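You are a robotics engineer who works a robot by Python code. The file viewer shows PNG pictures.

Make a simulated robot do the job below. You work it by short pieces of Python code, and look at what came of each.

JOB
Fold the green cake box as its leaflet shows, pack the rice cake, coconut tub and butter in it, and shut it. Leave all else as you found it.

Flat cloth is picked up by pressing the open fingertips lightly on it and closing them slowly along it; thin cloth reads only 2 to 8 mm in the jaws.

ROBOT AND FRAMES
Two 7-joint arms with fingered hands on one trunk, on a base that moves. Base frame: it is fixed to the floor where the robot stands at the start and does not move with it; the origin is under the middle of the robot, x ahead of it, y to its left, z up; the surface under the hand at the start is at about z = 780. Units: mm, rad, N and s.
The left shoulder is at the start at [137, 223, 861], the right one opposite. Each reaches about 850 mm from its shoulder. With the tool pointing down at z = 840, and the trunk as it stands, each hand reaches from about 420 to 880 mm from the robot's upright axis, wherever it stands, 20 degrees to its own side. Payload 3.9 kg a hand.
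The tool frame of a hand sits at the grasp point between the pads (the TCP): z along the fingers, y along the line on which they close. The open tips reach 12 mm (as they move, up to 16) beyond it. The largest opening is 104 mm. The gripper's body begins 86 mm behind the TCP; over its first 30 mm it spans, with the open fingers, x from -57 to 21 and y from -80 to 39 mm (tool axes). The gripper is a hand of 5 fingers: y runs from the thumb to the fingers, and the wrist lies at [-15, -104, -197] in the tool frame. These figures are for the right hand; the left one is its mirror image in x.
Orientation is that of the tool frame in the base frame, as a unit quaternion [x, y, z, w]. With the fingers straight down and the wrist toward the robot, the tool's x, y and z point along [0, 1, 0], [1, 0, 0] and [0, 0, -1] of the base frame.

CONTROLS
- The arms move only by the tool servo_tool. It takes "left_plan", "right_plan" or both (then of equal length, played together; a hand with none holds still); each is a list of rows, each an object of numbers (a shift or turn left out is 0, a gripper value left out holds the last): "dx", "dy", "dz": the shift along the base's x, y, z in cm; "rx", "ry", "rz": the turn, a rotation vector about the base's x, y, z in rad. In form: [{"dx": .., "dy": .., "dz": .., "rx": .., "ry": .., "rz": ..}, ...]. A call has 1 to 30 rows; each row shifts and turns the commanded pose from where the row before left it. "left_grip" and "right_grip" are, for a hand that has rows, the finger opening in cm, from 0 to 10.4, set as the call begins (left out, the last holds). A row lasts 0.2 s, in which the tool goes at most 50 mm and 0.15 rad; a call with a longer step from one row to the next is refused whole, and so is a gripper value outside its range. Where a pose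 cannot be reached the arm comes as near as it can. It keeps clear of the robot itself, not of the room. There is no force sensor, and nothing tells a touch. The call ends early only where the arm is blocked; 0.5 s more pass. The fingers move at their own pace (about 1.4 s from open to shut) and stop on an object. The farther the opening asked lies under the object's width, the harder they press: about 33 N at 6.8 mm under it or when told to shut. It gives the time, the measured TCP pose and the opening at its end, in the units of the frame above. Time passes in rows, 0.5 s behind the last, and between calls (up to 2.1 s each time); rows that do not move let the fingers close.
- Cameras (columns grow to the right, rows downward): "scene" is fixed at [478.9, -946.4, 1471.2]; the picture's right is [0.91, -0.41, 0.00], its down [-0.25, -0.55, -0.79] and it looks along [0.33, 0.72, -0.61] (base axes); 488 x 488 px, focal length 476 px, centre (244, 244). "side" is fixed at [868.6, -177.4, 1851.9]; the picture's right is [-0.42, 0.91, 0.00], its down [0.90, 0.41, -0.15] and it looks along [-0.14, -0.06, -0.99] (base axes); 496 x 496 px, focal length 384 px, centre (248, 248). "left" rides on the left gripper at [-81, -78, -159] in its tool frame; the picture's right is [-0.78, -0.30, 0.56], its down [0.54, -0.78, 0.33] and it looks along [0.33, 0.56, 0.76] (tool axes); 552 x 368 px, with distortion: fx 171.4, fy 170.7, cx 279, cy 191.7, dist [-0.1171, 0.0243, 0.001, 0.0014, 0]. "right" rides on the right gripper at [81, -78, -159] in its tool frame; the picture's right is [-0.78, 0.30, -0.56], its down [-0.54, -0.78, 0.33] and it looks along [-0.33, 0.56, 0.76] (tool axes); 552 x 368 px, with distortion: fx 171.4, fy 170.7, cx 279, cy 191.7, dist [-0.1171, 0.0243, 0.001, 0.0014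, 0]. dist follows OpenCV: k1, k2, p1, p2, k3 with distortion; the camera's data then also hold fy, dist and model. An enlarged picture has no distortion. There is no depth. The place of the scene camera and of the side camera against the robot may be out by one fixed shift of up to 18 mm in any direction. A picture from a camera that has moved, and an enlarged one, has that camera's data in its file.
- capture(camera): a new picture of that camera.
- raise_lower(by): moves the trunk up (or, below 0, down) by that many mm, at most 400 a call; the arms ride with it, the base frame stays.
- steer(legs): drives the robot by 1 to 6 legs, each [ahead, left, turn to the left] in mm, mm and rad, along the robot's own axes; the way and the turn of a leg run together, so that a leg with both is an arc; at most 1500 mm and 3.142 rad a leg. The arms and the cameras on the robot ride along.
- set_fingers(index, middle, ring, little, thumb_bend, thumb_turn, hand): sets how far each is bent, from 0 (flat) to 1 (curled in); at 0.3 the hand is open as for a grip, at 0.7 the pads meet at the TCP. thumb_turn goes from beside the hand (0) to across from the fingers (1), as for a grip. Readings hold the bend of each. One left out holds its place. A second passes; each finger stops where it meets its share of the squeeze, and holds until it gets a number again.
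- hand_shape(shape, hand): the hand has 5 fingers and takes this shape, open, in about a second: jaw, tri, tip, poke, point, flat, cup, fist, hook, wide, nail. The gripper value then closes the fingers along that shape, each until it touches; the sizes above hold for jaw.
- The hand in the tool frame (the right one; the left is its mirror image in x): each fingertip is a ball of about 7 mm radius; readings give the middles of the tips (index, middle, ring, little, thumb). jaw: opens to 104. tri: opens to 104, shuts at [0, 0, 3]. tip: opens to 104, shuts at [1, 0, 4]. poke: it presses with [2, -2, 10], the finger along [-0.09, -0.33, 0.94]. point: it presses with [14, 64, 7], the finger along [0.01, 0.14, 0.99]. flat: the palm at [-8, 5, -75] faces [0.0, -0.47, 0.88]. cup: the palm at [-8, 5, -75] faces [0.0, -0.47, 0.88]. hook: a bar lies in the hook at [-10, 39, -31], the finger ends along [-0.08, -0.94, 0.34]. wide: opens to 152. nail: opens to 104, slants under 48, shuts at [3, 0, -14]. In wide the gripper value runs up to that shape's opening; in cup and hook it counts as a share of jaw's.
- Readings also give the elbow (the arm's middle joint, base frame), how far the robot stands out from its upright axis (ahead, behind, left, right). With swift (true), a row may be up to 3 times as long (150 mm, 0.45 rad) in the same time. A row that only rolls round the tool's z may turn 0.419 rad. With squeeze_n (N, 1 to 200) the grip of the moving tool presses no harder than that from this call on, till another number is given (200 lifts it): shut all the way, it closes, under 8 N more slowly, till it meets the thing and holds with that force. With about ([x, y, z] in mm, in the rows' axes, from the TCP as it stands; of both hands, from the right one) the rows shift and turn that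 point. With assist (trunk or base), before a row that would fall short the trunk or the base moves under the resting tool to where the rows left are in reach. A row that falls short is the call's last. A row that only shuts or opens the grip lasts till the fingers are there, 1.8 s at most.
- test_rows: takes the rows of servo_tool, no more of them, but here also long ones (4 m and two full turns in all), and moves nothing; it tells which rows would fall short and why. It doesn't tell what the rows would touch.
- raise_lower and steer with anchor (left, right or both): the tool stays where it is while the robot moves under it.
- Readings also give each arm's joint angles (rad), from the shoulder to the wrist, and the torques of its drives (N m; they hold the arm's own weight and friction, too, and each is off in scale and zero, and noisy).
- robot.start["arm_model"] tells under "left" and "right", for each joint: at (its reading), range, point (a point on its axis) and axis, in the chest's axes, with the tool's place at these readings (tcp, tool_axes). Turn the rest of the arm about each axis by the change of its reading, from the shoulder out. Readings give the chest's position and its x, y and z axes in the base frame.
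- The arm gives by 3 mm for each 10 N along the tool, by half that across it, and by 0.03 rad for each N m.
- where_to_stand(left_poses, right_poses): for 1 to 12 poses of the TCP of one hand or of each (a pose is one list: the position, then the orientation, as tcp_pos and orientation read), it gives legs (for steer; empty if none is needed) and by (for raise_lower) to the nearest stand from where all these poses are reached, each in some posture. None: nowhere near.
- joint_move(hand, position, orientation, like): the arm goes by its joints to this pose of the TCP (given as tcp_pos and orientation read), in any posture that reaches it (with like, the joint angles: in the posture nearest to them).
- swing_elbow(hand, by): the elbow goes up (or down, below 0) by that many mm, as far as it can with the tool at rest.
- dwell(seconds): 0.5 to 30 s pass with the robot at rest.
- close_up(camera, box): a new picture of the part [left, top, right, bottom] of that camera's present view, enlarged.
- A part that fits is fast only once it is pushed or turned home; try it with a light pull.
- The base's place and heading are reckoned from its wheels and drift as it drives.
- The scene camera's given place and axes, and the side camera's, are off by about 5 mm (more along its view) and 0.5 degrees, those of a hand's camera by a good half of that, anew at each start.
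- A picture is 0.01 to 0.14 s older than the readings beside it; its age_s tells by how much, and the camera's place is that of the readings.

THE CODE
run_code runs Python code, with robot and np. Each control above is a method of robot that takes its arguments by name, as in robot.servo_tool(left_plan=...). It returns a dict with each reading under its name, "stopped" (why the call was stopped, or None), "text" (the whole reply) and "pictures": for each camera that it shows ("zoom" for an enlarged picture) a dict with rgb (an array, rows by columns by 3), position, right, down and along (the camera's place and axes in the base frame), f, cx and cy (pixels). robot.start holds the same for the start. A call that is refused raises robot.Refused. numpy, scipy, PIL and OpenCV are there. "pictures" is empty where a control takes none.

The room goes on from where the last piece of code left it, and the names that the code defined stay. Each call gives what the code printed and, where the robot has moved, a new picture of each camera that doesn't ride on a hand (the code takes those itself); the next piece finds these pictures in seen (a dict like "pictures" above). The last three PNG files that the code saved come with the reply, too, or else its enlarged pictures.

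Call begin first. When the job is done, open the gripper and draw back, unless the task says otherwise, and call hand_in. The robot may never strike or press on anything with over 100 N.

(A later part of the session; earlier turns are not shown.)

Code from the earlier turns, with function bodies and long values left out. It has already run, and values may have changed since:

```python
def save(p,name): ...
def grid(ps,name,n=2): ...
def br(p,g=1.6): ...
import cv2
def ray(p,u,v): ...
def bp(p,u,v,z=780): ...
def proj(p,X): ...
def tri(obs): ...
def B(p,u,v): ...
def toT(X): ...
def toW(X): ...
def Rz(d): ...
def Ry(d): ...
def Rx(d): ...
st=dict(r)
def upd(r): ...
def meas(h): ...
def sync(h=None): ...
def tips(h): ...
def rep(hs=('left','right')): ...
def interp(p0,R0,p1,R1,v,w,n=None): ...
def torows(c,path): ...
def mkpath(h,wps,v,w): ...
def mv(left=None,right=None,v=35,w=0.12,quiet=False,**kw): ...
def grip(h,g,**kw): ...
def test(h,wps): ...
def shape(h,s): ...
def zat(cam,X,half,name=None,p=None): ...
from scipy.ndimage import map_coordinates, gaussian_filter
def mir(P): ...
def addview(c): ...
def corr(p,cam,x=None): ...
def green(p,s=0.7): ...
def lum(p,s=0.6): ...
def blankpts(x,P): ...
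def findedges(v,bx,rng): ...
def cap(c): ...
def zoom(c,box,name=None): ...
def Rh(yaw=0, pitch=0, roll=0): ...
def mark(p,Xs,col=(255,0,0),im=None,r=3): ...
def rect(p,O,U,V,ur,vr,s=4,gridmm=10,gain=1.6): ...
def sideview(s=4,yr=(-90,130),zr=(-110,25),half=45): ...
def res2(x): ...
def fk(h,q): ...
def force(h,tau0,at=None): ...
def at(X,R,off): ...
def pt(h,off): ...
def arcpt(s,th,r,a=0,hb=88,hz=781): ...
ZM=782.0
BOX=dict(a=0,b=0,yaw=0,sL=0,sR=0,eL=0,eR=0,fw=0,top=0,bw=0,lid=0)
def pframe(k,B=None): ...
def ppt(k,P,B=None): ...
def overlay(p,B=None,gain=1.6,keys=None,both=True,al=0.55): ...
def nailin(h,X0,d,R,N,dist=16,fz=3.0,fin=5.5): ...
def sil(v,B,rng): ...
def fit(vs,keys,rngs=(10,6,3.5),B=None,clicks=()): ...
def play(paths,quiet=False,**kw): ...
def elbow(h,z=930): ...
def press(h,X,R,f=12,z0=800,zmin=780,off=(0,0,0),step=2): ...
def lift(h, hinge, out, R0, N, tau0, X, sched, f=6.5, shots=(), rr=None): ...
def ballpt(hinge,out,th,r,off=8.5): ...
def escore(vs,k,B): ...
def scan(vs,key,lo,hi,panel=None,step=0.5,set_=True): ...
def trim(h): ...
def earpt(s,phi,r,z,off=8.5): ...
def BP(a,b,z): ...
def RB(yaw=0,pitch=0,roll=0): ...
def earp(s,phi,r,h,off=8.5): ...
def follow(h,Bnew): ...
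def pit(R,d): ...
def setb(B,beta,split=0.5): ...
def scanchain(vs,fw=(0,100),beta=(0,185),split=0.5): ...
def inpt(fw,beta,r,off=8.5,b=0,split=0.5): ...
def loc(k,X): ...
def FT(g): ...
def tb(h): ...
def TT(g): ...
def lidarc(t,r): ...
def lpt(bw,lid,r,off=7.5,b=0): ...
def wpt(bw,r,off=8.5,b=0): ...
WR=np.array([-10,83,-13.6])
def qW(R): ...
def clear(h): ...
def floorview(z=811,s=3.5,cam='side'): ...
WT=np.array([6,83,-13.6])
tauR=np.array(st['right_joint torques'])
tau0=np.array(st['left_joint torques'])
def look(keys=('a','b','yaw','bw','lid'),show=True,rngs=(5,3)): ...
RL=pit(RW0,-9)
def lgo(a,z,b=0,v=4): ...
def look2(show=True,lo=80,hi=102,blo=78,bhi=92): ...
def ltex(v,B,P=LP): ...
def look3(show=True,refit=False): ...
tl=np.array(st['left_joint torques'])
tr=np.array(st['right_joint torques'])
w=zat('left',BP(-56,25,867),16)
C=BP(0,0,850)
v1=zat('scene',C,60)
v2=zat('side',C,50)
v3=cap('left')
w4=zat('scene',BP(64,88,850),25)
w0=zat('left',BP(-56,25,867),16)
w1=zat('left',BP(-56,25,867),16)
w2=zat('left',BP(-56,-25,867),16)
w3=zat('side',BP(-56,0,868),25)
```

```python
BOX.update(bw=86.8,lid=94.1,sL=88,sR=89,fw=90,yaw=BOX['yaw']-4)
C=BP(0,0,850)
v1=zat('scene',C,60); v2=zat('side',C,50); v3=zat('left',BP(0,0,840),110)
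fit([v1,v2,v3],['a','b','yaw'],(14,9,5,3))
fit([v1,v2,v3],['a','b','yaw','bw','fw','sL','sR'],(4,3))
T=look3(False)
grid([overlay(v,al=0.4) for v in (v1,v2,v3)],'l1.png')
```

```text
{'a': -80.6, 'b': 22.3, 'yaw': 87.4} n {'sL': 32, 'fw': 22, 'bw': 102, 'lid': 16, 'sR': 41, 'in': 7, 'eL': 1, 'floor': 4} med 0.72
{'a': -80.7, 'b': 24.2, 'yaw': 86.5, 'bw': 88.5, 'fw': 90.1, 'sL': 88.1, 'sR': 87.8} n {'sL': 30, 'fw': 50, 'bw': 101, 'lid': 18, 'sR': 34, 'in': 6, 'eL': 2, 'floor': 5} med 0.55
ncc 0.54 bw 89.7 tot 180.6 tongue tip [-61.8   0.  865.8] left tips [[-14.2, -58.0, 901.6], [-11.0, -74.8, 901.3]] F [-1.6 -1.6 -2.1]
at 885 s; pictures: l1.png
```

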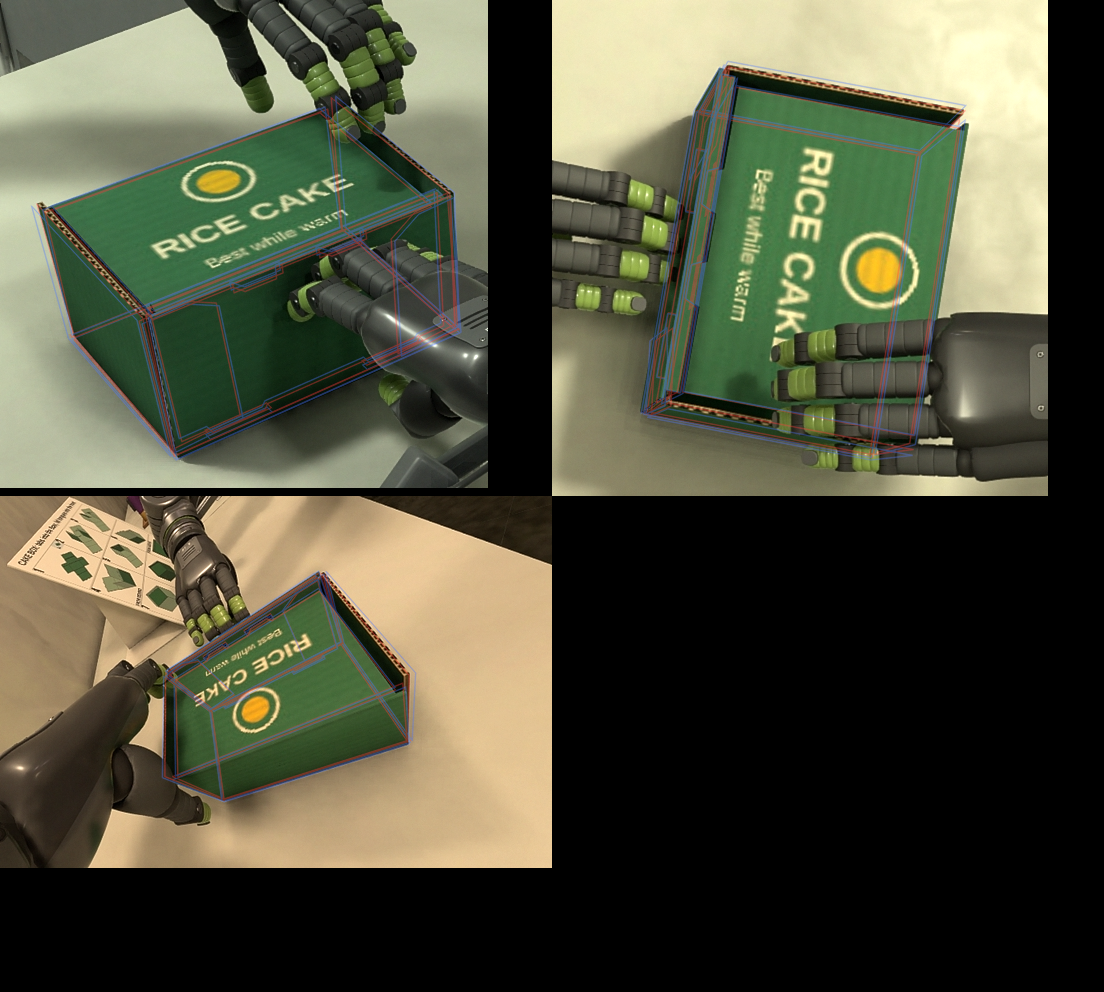

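```python
BOX.update(a=-80.6,b=22.3,yaw=87.0,bw=86.8,lid=94.1)
axb=BP(0,1,0)-BP(0,0,0)
RW0=RB(-177,0); RL=pit(RW0,-9)
mv(left=at(BP(-10,-85,960),RL,WT),v=25,quiet=True)
mv(left=at(BP(-100,-95,965),RL,WT),v=25,quiet=True)
wB=zat('left',BP(-56,0,867),31); cB=loc('floor',toT(wB['position']))+[0,0,ZM]
mv(left=[at(BP(130,-95,965),RL,WT),at(BP(130,-95,848),RL,WT)],v=25,quiet=True)
wC=zat('left',BP(-56,0,867),22); cC=loc('floor',toT(wC['position']))+[0,0,ZM]
print(cB,cC,st['left_elbow'],wB['f'],wC['f'])
from PIL import Image
Image.fromarray(cv2.resize(br(wB,2.0),None,fx=2,fy=2,interpolation=cv2.INTER_CUBIC)).save('l1.png')
Image.fromarray(cv2.resize(br(wC,2.4),None,fx=2,fy=2,interpolation=cv2.INTER_CUBIC)).save('l2.png')
```

```text
[  28.9    0.9 1135.7] [ 259.1    1.1 1018.5] [347.9, 243.4, 1046.0] 947.4 1099.3
at 892 s; pictures: scene, side, l1.png, l2.png
```

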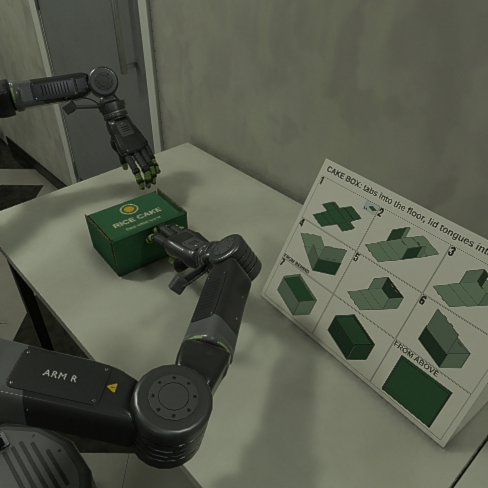

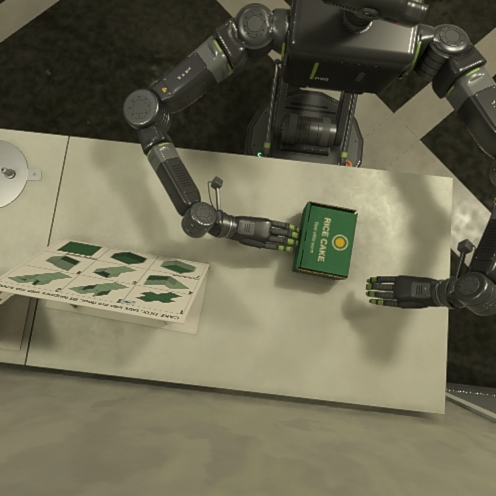

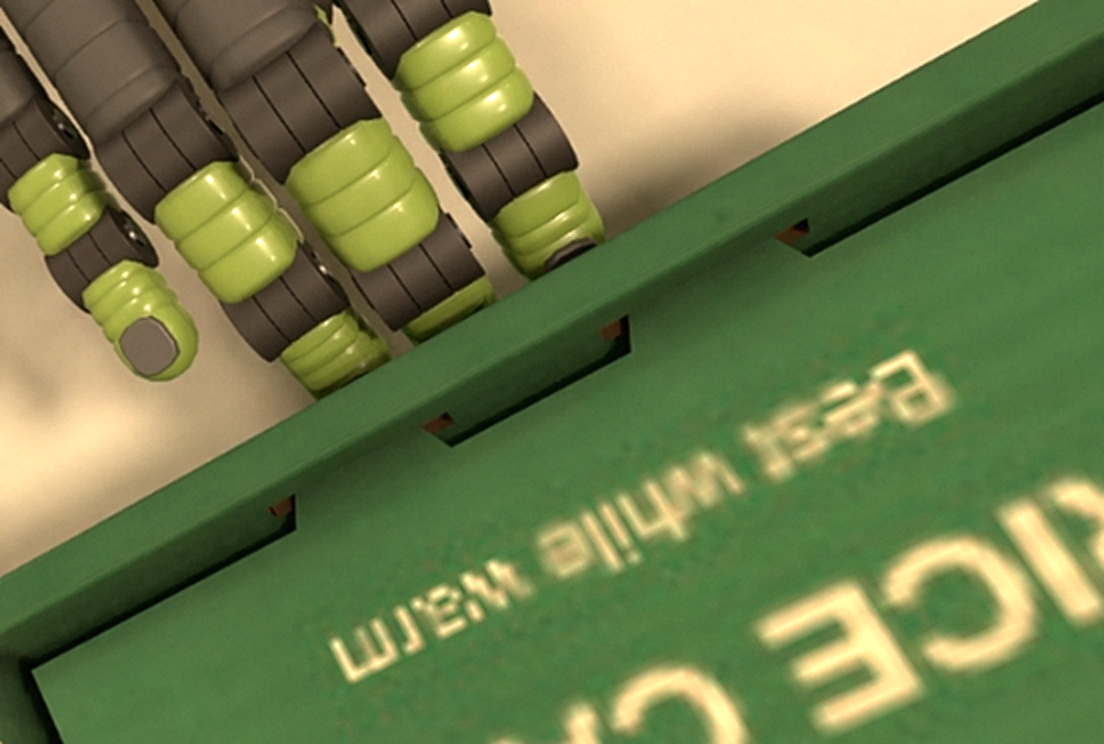

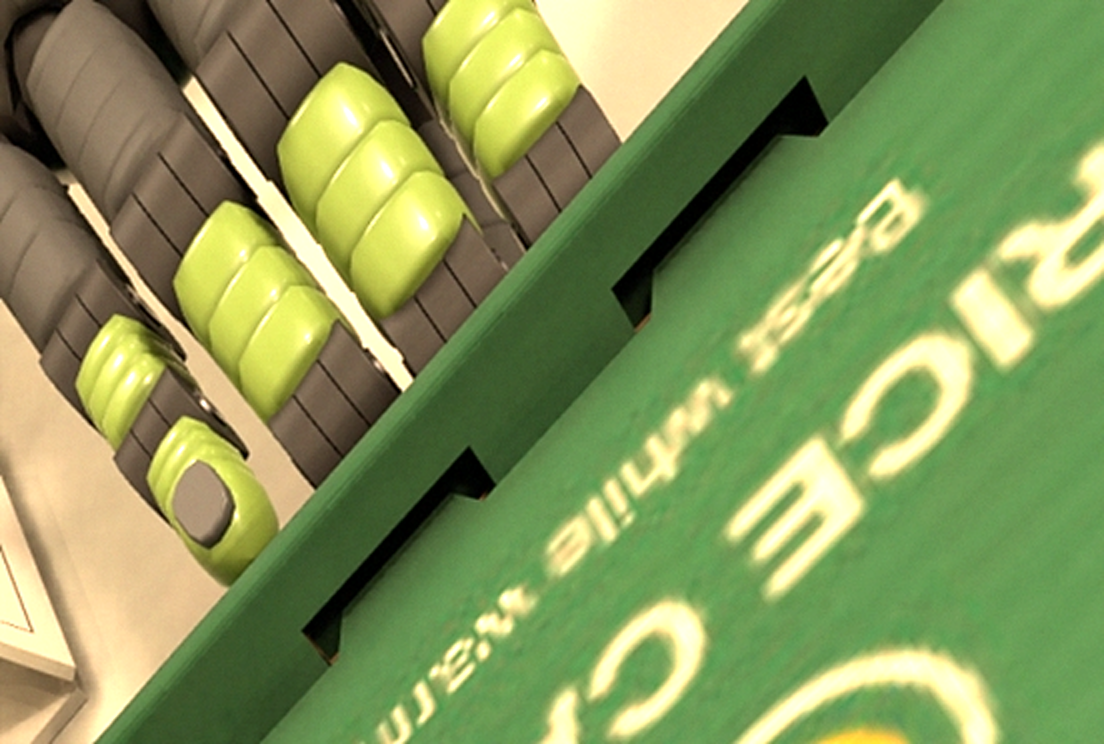

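```python
PB=[(808,218),(628,314),(447,412),(296,495),(810,256),(631,350),(452,446),(297,528)]
PC=[(806,76),(611,290),(469,447),(303,631),(820,137),(649,315),(482,499),(339,652)]
def ray2(p,u,v):
    d=p['along']+np.array(p['right'])*(u-p['cx'])/p['f']+np.array(p['down'])*(v-p['cy'])/p['f']; return np.array(p['position'],float),d/np.linalg.norm(d)
def tri2(obs):
    A=np.zeros((3,3)); b=np.zeros(3)
    for p,u,v in obs:
        o,d=ray2(p,u,v); M=np.eye(3)-np.outer(d,d); A+=M; b+=M@o
    X=np.linalg.solve(A,b); e=[np.linalg.norm(np.cross(X-ray2(p,u,v)[0],ray2(p,u,v)[1])) for p,u,v in obs]
    return loc('floor',toT(X))+[0,0,ZM],np.round(e,2)
for b_,c_ in zip(PB,PC):
    X,e=tri2([(wB,b_[0]/2,b_[1]/2),(wC,c_[0]/2,c_[1]/2)]); print(X.round(1),e)
```

```text
[-55.6  38.4 870.4] [0.4 0.4]
[-55.9  12.4 870.5] [2.5 2.5]
[-56.3 -11.6 870.3] [0.5 0.5]
[-56.3 -37.  870.2] [2.7 2.7]
[-52.1  36.5 867. ] [0.4 0.4]
[-52.3  12.4 867.5] [0.5 0.5]
[-52.6 -13.5 867.3] [0.6 0.6]
[-52.8 -37.2 867.5] [0.4 0.4]
at 892 s; pictures: none, as the robot has not moved
```

```python
BOX.update(yaw=86.5,bw=87.9,lid=92.8)
axb=BP(0,1,0)-BP(0,0,0)
RF=pit(RB(-3,0),25); RP=pit(RB(-177,0),-15)
print(tb('right').round(1))
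sync('right')
p,R=meas('right')
mv(right=(p+BP(-10,0,0)-BP(0,0,0),R),v=6,quiet=True)
mv(right=at(BP(-81,0,860),RF,WR),left=at(BP(110,0,858),RP,WT),v=15,quiet=True)
tr=np.array(st['right_joint torques'])
mv(right=at(BP(-74,0,860),RF,WR),left=at(BP(82,0,858),RP,WT),v=6,quiet=True)
print(tb('right').round(1),tb('left').round(1),st['left_elbow'],st['right_elbow'])
tl=np.array(st['left_joint torques']); tr=np.array(st['right_joint torques'])
def gapview():
    return [br(zat('left',BP(-56,10,867),18),2.2),br(zat('side',BP(-56,30,868),16),2)]
ims=gapview(); ims.append(br(zat('scene',BP(0,0,850),60),1.6))
grid(ims,'l1.png')
```

```text
[[ -74.2   13.8  852.4]
 [ -72.3   -3.8  852.4]
 [ -72.   -19.5  855.9]
 [ -85.5  -40.8  870.5]
 [-129.1   -6.6  824.2]]
[[ -73.6   17.   859.1]
 [ -76.7   -0.3  858.5]
 [ -71.8  -16.3  862.3]
 [ -70.4  -36.1  883.6]
 [-131.4    2.5  884.9]] [[ 83.3  11.2 858.2]
 [ 88.2  -6.4 858.4]
 [ 85.1 -22.1 861.9]
 [ 87.  -40.  883.2]
 [198.8  -3.2 871.4]] [299.7, 272.7, 1076.1] [582.7, -505.6, 1065.1]
at 898 s; pictures: scene, side, l1.png
```

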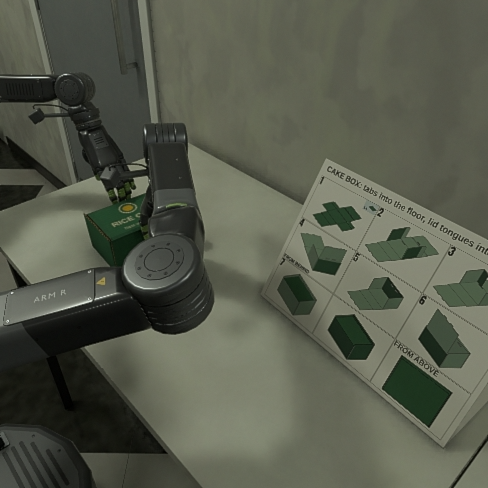

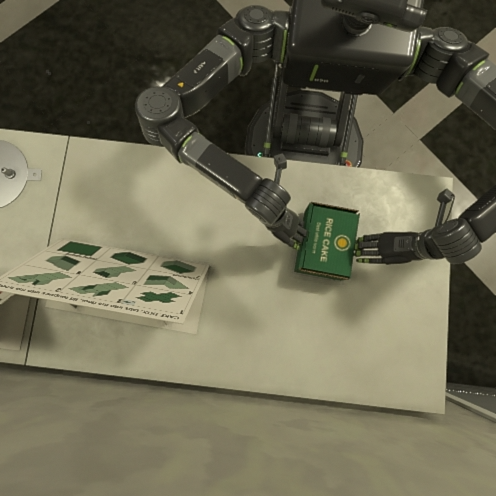

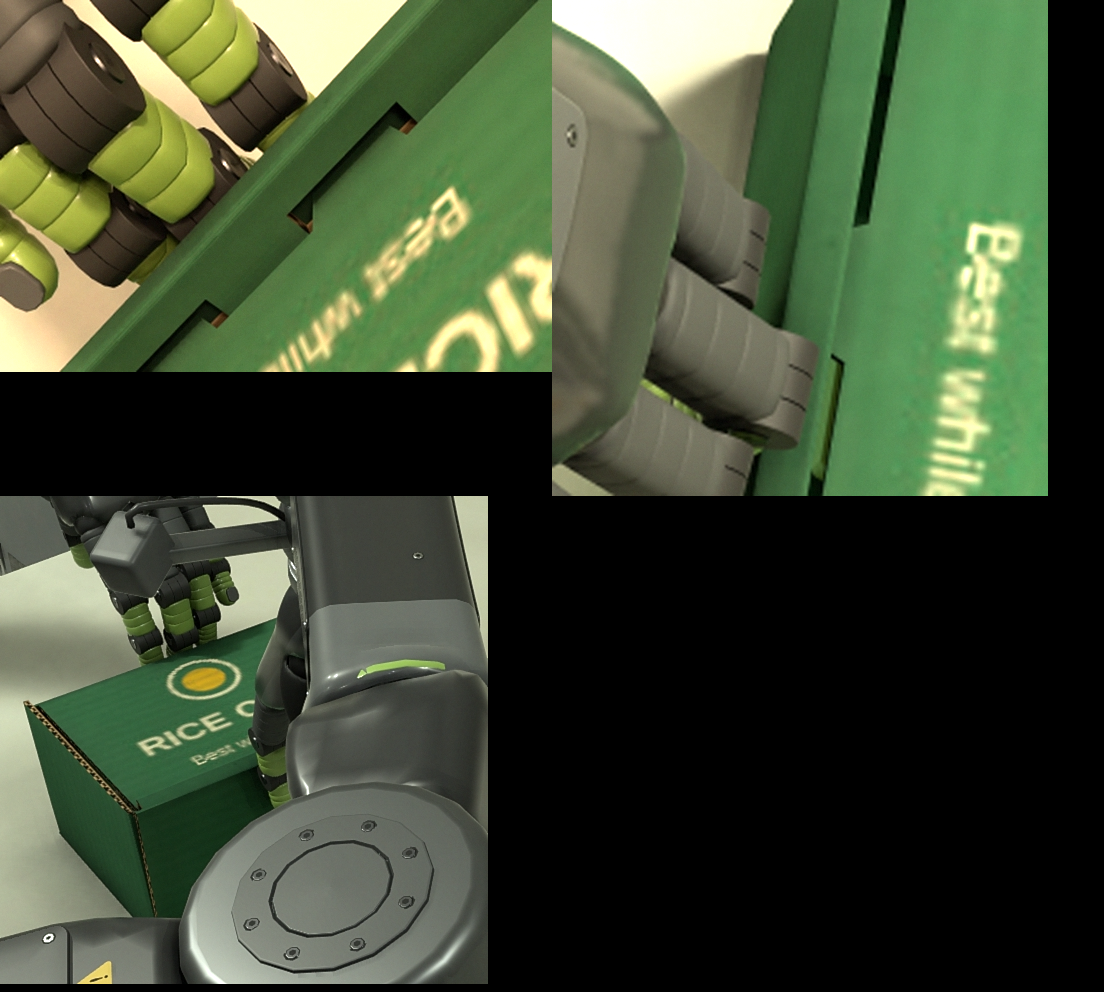

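```python
print('FL',force('left',tau0).round(1),'FR',force('right',tauR).round(1))
mv(right=at(BP(-95,0,860),RF,WR),left=at(BP(105,0,858),RP,WT),v=8,quiet=True)
print('FL',force('left',tl).round(1),'FR',force('right',tr).round(1))
axb=BP(0,-1,0)-BP(0,0,0)
RF=pit(RB(-3,0),25); RP=pit(RB(-177,0),-15)
print(RF[:,1],RP[:,1])
mv(right=at(BP(-100,0,862),RF,WR),left=at(BP(110,0,860),RP,WT),v=15,w=0.1,quiet=True)
print(tb('right').round(1),tb('left').round(1),st['left_elbow'],st['right_elbow'])
C=BP(0,0,850)
v1=zat('scene',C,60); v2=zat('side',C,50); v3=zat('left',BP(0,0,840),100)
fit([v1,v2,v3],['a','b','yaw'],(14,9,5,3))
grid([overlay(v,al=0.4) for v in (v1,v2,v3)],'l1.png')
```

```text
FL [-1.5  1.1 -0. ] FR [-3.5 -0.8 -1.4]
FL [ 0.  -3.3 -1.7] FR [0.7 3.  0.9]
[0.1 0.9 0.4] [-0.  -1.   0.3]
[[ -99.4   16.5  862.4]
 [ -99.1   -1.7  861.9]
 [-100.9  -16.9  866. ]
 [-116.4  -36.5  880.9]
 [-156.4    2.1  834.8]] [[110.6  12.9 861.6]
 [109.3  -3.3 860.5]
 [111.1 -20.1 864.2]
 [123.2 -38.1 881.7]
 [214.7  -2.  815.9]] [249.7, 304.9, 1001.7] [525.2, -630.2, 945.2]
{'a': -80.9, 'b': 29.5, 'yaw': 86.4} n {'sL': 17, 'fw': 58, 'in': 7, 'bw': 92, 'lid': 17, 'sR': 57, 'eL': 1, 'eR': 1} med 0.87
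at 901 s; pictures: scene, side, l1.png
```

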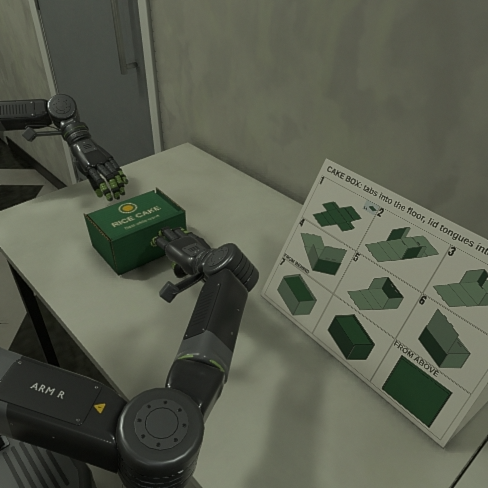

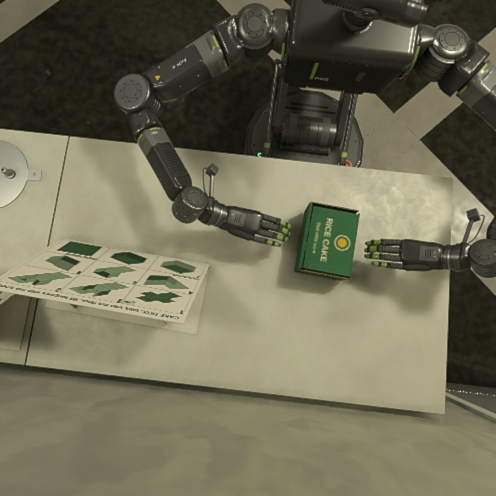

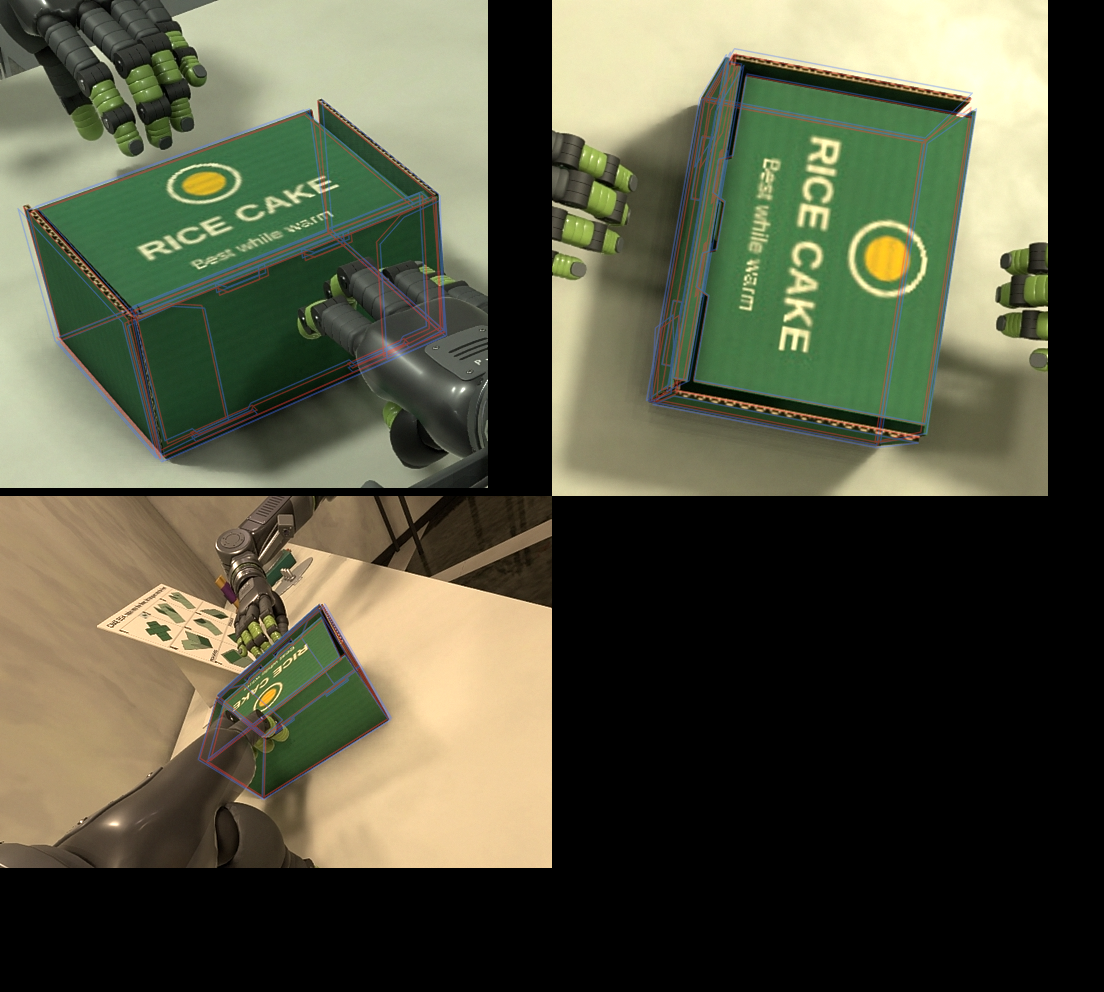

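```python
mv(right=at(BP(-78,0,861),RF,WR),left=at(BP(81,0,857),RP,WT),v=10,quiet=True)
mv(right=at(BP(-76,0,861),RF,WR),left=at(BP(79,0,857),RP,WT),v=3,quiet=True)
tl=np.array(st['left_joint torques']); tr=np.array(st['right_joint torques'])
ims=[br(zat('side',BP(-56,30,868),16),2)]
for d in (3,5,7,9,11):
    mv(right=at(BP(-76+d,0,861),RF,WR),left=at(BP(79-d,0,857),RP,WT),v=2,quiet=True)
    FL=force('left',tl); FR=force('right',tr)
    print(d,'FL',FL.round(1),'FR',FR.round(1),'tips',tb('right')[:3,0].round(1),tb('left')[:3,0].round(1))
    ims.append(br(zat('side',BP(-56,30,868),16),2))
    if FL[1]>11: break
grid([i[:, 130:370] for i in ims[:2]]+[ims[-2][:,130:370],ims[-1][:,130:370]],'l1.png')
```

```text
3 FL [ 0.3  0.  -0.8] FR [-0.6 -2.6  0.9] tips [-72.8 -71.7 -73.3] [78.4 77.2 79. ]
5 FL [0.1 3.4 0.8] FR [ 0.1 -3.8  1.6] tips [-73.2 -72.8 -73.6] [77.3 77.  77.5]
7 FL [-0.2  6.4  2.1] FR [-1.2 -7.7  3.4] tips [-71.7 -70.  -71. ] [78.3 77.7 77.5]
9 FL [-0.1  9.   2.4] FR [ -1.4 -11.2   3.4] tips [-73.  -71.7 -72.3] [76.3 76.1 75.9]
11 FL [ 0.4 10.7  3.3] FR [ -1.8 -12.1   3.8] tips [-72.9 -71.6 -73.2] [75.3 75.2 76.3]
at 906 s; pictures: scene, side, l1.png
```

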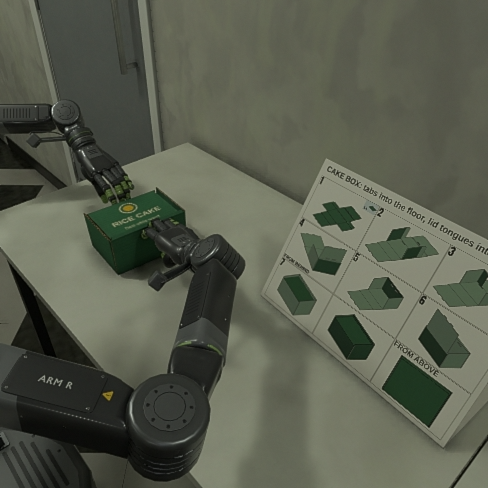

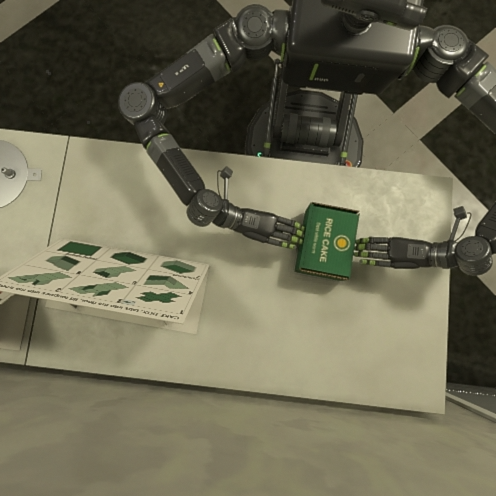

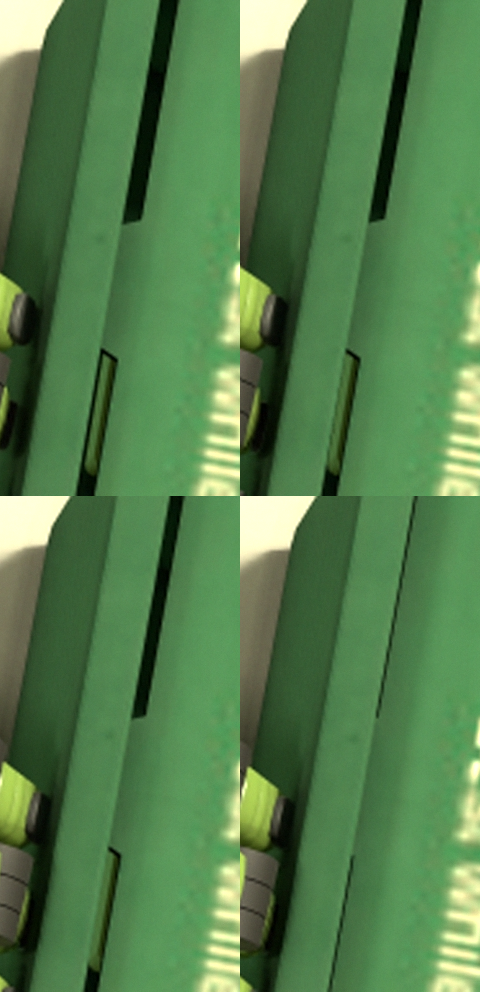

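```python
ims=[]
for d in (12.5,14):
    mv(right=at(BP(-76+d,0,861),RF,WR),left=at(BP(79-d,0,857),RP,WT),v=2,quiet=True)
    FL=force('left',tl); FR=force('right',tr)
    print(d,'FL',FL.round(1),'FR',FR.round(1),'tips',tb('right')[:3,0].round(1),tb('left')[:3,0].round(1))
    ims.append(br(zat('side',BP(-56,30,868),16),2))
    if FL[1]>14: break
mv(right=at(BP(-78,0,861),RF,WR),left=at(BP(81,0,857),RP,WT),v=2.5,quiet=True)
mv(right=at(BP(-105,0,865),RF,WR),left=at(BP(115,0,865),RP,WT),v=10,quiet=True)
upd(robot.dwell(seconds=2))
ims.append(br(zat('side',BP(-56,30,868),16),2))
ims.append(br(zat('side',BP(0,0,860),42),1.7))
grid(ims,'l1.png')
```

```text
12.5 FL [ 0.8 10.7  3.3] FR [ -0.7 -12.3   5.5] tips [-72.  -69.6 -71.2] [76.3 74.7 75.8]
14 FL [ 0.5 11.7  3.6] FR [ -1.  -14.    5.9] tips [-69.7 -68.5 -70.8] [75.8 74.6 74.2]
at 912 s; pictures: scene, side, l1.png
```

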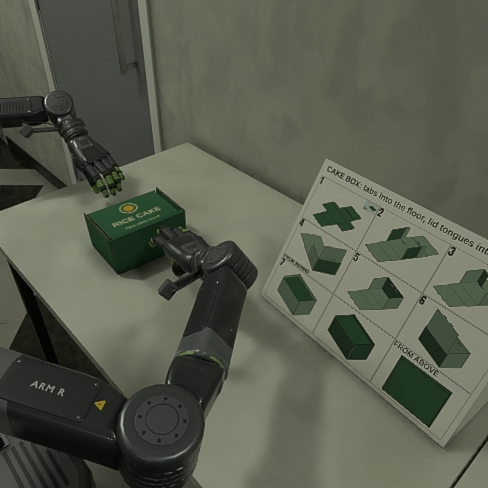

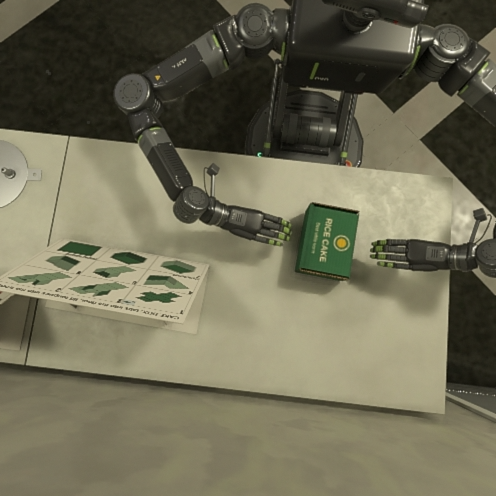

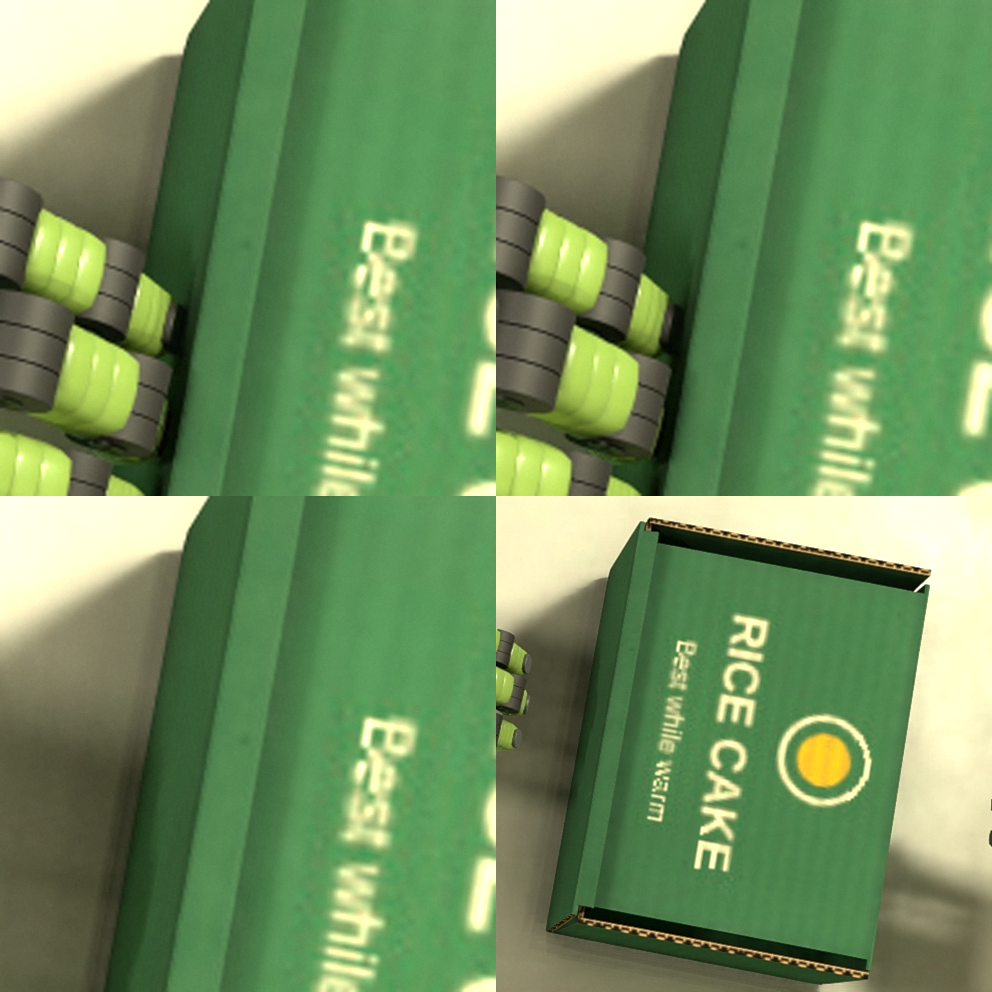

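```python
RL=pit(RB(-177,0),-9)
mv(right=at(BP(-130,30,930),RF,WR),left=at(BP(120,-20,960),RL,WT),v=20,quiet=True)
mv(left=at(BP(-20,-95,965),RL,WT),v=25,quiet=True)
wB=zat('left',BP(-56,0,867),31); cB=loc('floor',toT(wB['position']))+[0,0,ZM]; print(cB)
wD=zat('left',BP(0,0,850),75)
mv(left=at(BP(130,-40,965),RL,WT),v=25,quiet=True)
wC=zat('left',BP(0,0,850),60)
wE=zat('right',BP(0,0,830),80)
grid([br(wB,2),br(wD,1.7),br(wC,1.7),br(wE,1.1)],'l1.png')
s0=robot.start['pictures']
a=cap('scene'); b=cap('side')
grid([br(s0['scene'],1.5),br(a,1.5),br(s0['side'],1.5),br(b,1.5)],'l2.png')
```

```text
[ 155.5    1.6 1086.4]
at 918 s; pictures: scene, side, l1.png, l2.png
```

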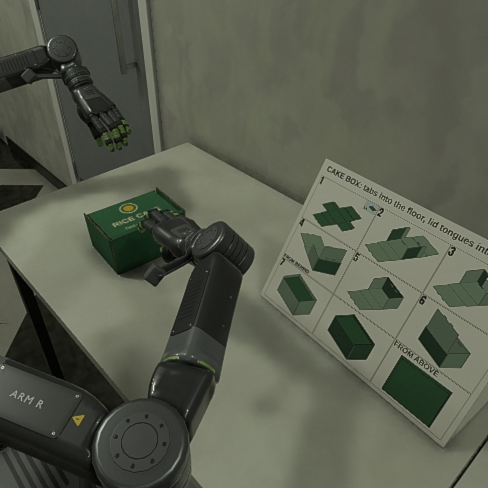

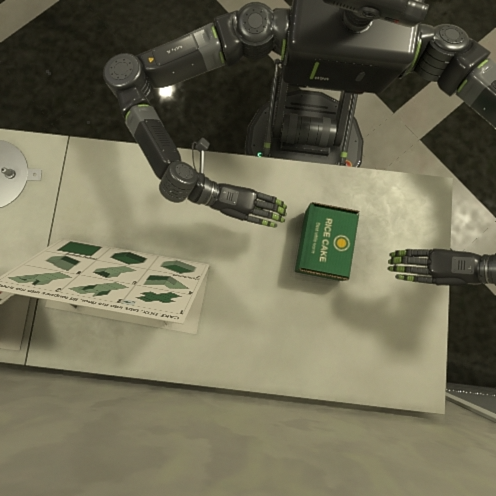

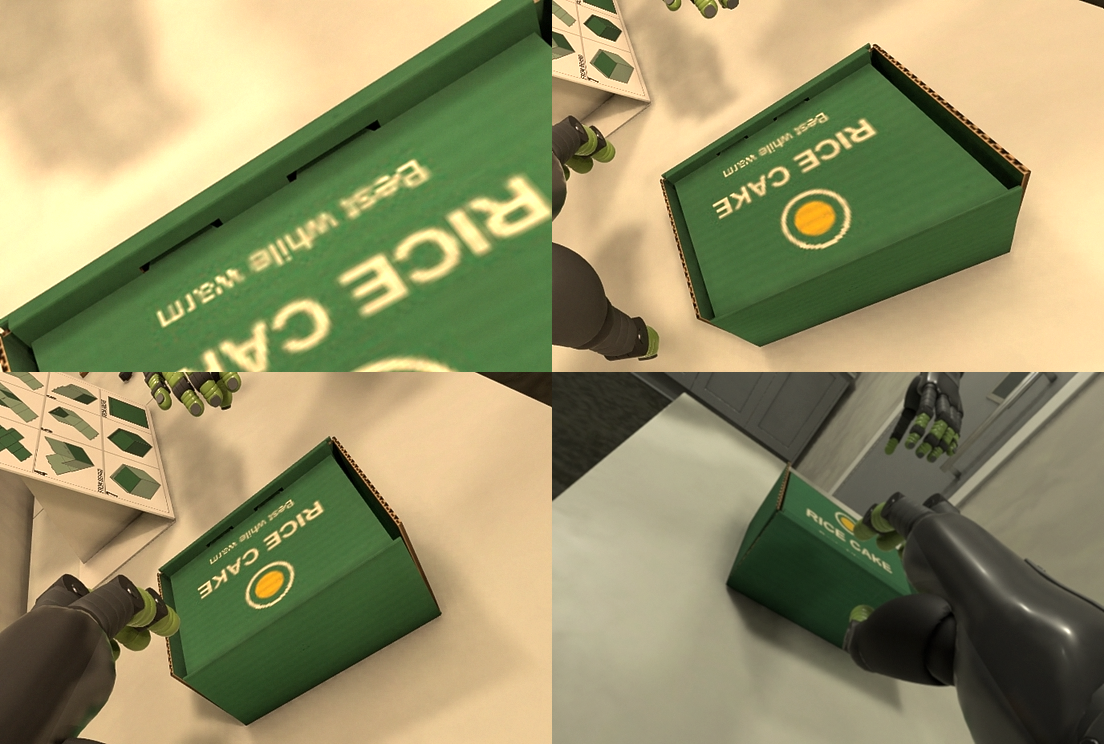

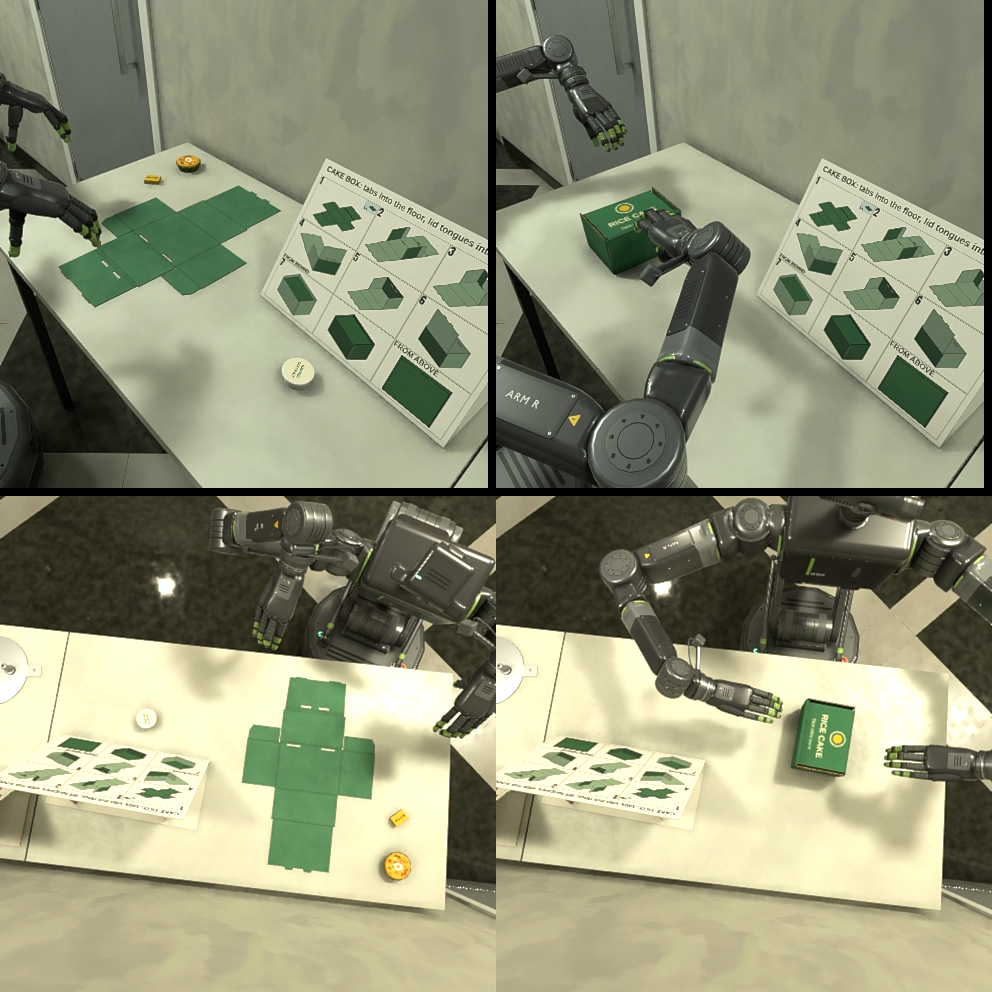

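```python
wr=at(BP(-170,70,1010),RF,WR); wl=at(BP(170,20,1020),RL,WT)
print(test('right',[wr])); print(test('left',[wl]))
mv(right=wr,left=wl,v=25,quiet=True)
upd(robot.servo_tool(left_plan=[{'dx':0}],right_plan=[{'dx':0}],squeeze_n=200))
shape('left','jaw'); shape('right','jaw')
upd(robot.servo_tool(left_plan=[{'dx':0}]*3,right_plan=[{'dx':0}]*3,left_grip=10.4,right_grip=10.4))
w0=zat('side',BP(0,0,860),42)
upd(robot.dwell(seconds=15))
print(tb('left').round(0),tb('right').round(0),st['left_finger_gap'],st['right_finger_gap'])
w1=zat('side',BP(0,0,860),42); v1=zat('scene',BP(0,0,835),55); v3=zat('left',BP(0,0,840),60)
BOX.update(bw=90,lid=90.7)
fit([v1,w1,v3],['a','b','yaw','bw','fw','sL','sR'],(5,3))
print('change over 15 s',np.abs(gaussian_filter(w0['rgb'][...,1].astype(float),1.5)-gaussian_filter(w1['rgb'][...,1].astype(float),1.5)).max())
grid([br(w1,1.6),br(v1,1.7),br(v3,1.6)],'l1.png')
```

```text
every row is in reach
right fingertips at the last pose, as now bent (base frame): [[591.0, -239.0, 1006.0], [608.0, -232.0, 1008.0], [624.0, -229.0, 1011.0], [646.0, -239.0, 1027.0], [618.0, -287.0, 981.0]]
every row is in reach
left fingertips at the last pose, as now bent (base frame): [[559.0, 109.0, 1018.0], [576.0, 112.0, 1019.0], [591.0, 116.0, 1023.0], [607.0, 130.0, 1042.0], [548.0, 215.0, 986.0]]
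[[ 190.   33.  998.]
 [ 191.   17.  998.]
 [ 191.   -1. 1001.]
 [ 198.  -15. 1019.]
 [ 307.   34.  981.]] [[-182.   88.  985.]
 [-184.   71.  984.]
 [-186.   54.  987.]
 [-198.   41. 1000.]
 [-292.   88.  937.]] 97.2 101.8
{'a': -80.8, 'b': 29.3, 'yaw': 86.4, 'bw': 88.7, 'fw': 91.6, 'sL': 89.7, 'sR': 87.1} n {'sL': 34, 'eL': 2, 'fw': 55, 'in': 8, 'bw': 100, 'lid': 20, 'sR': 42, 'eR': 3} med 0.55
change over 15 s 1.5982986341387573
at 941 s; pictures: scene, side, l1.png
```

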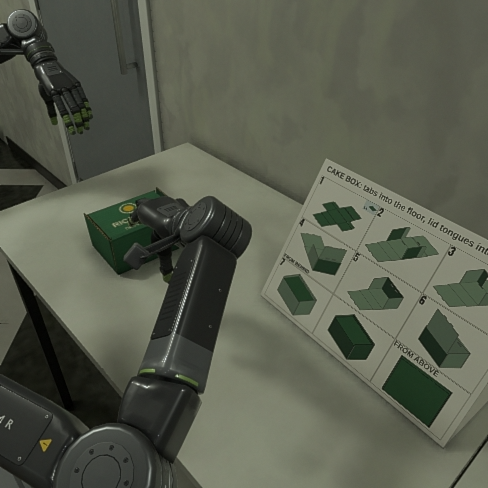

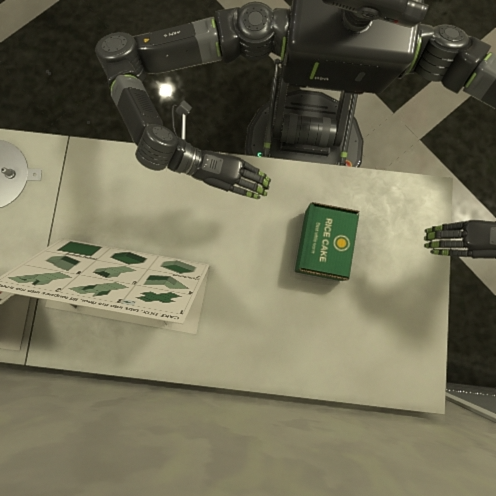

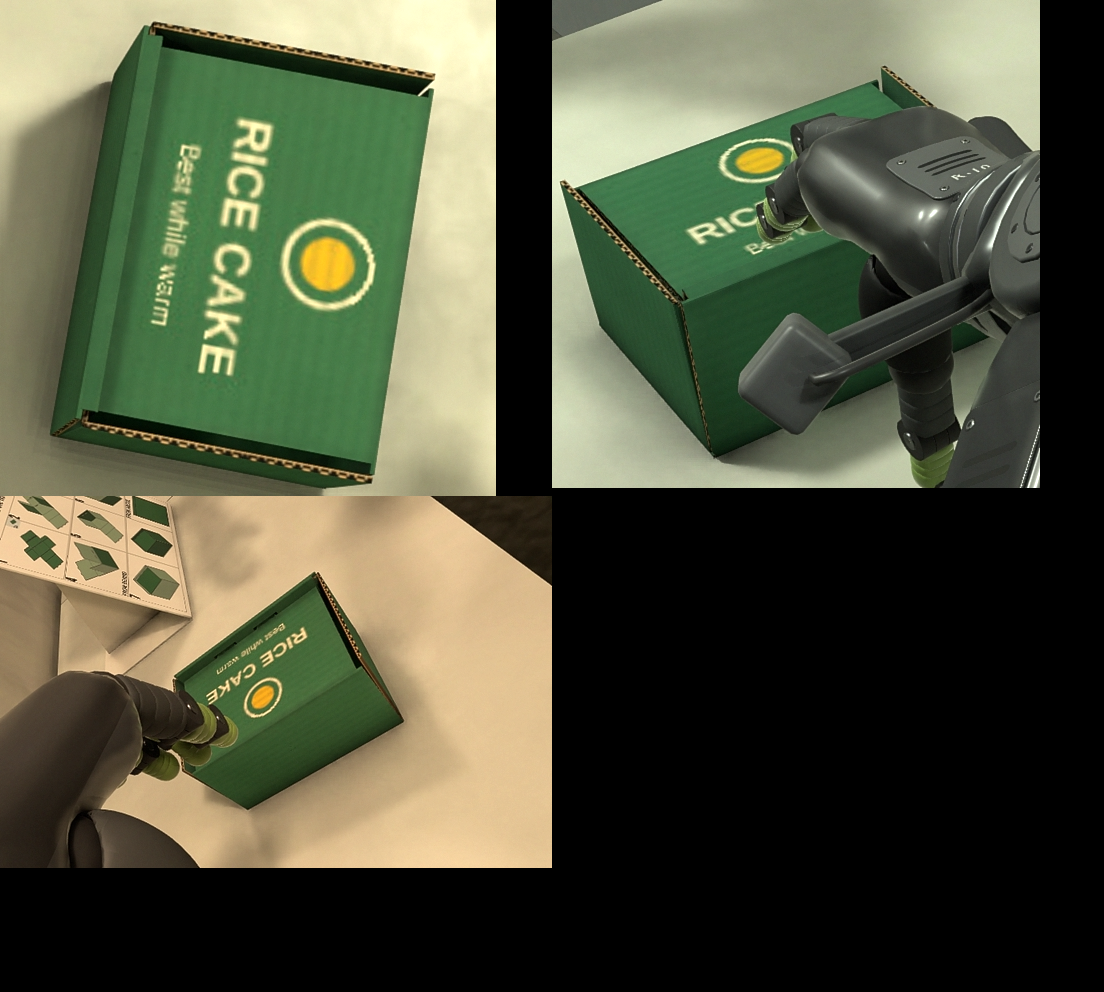

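Request:
hand_in()

```text
Handed in.
```

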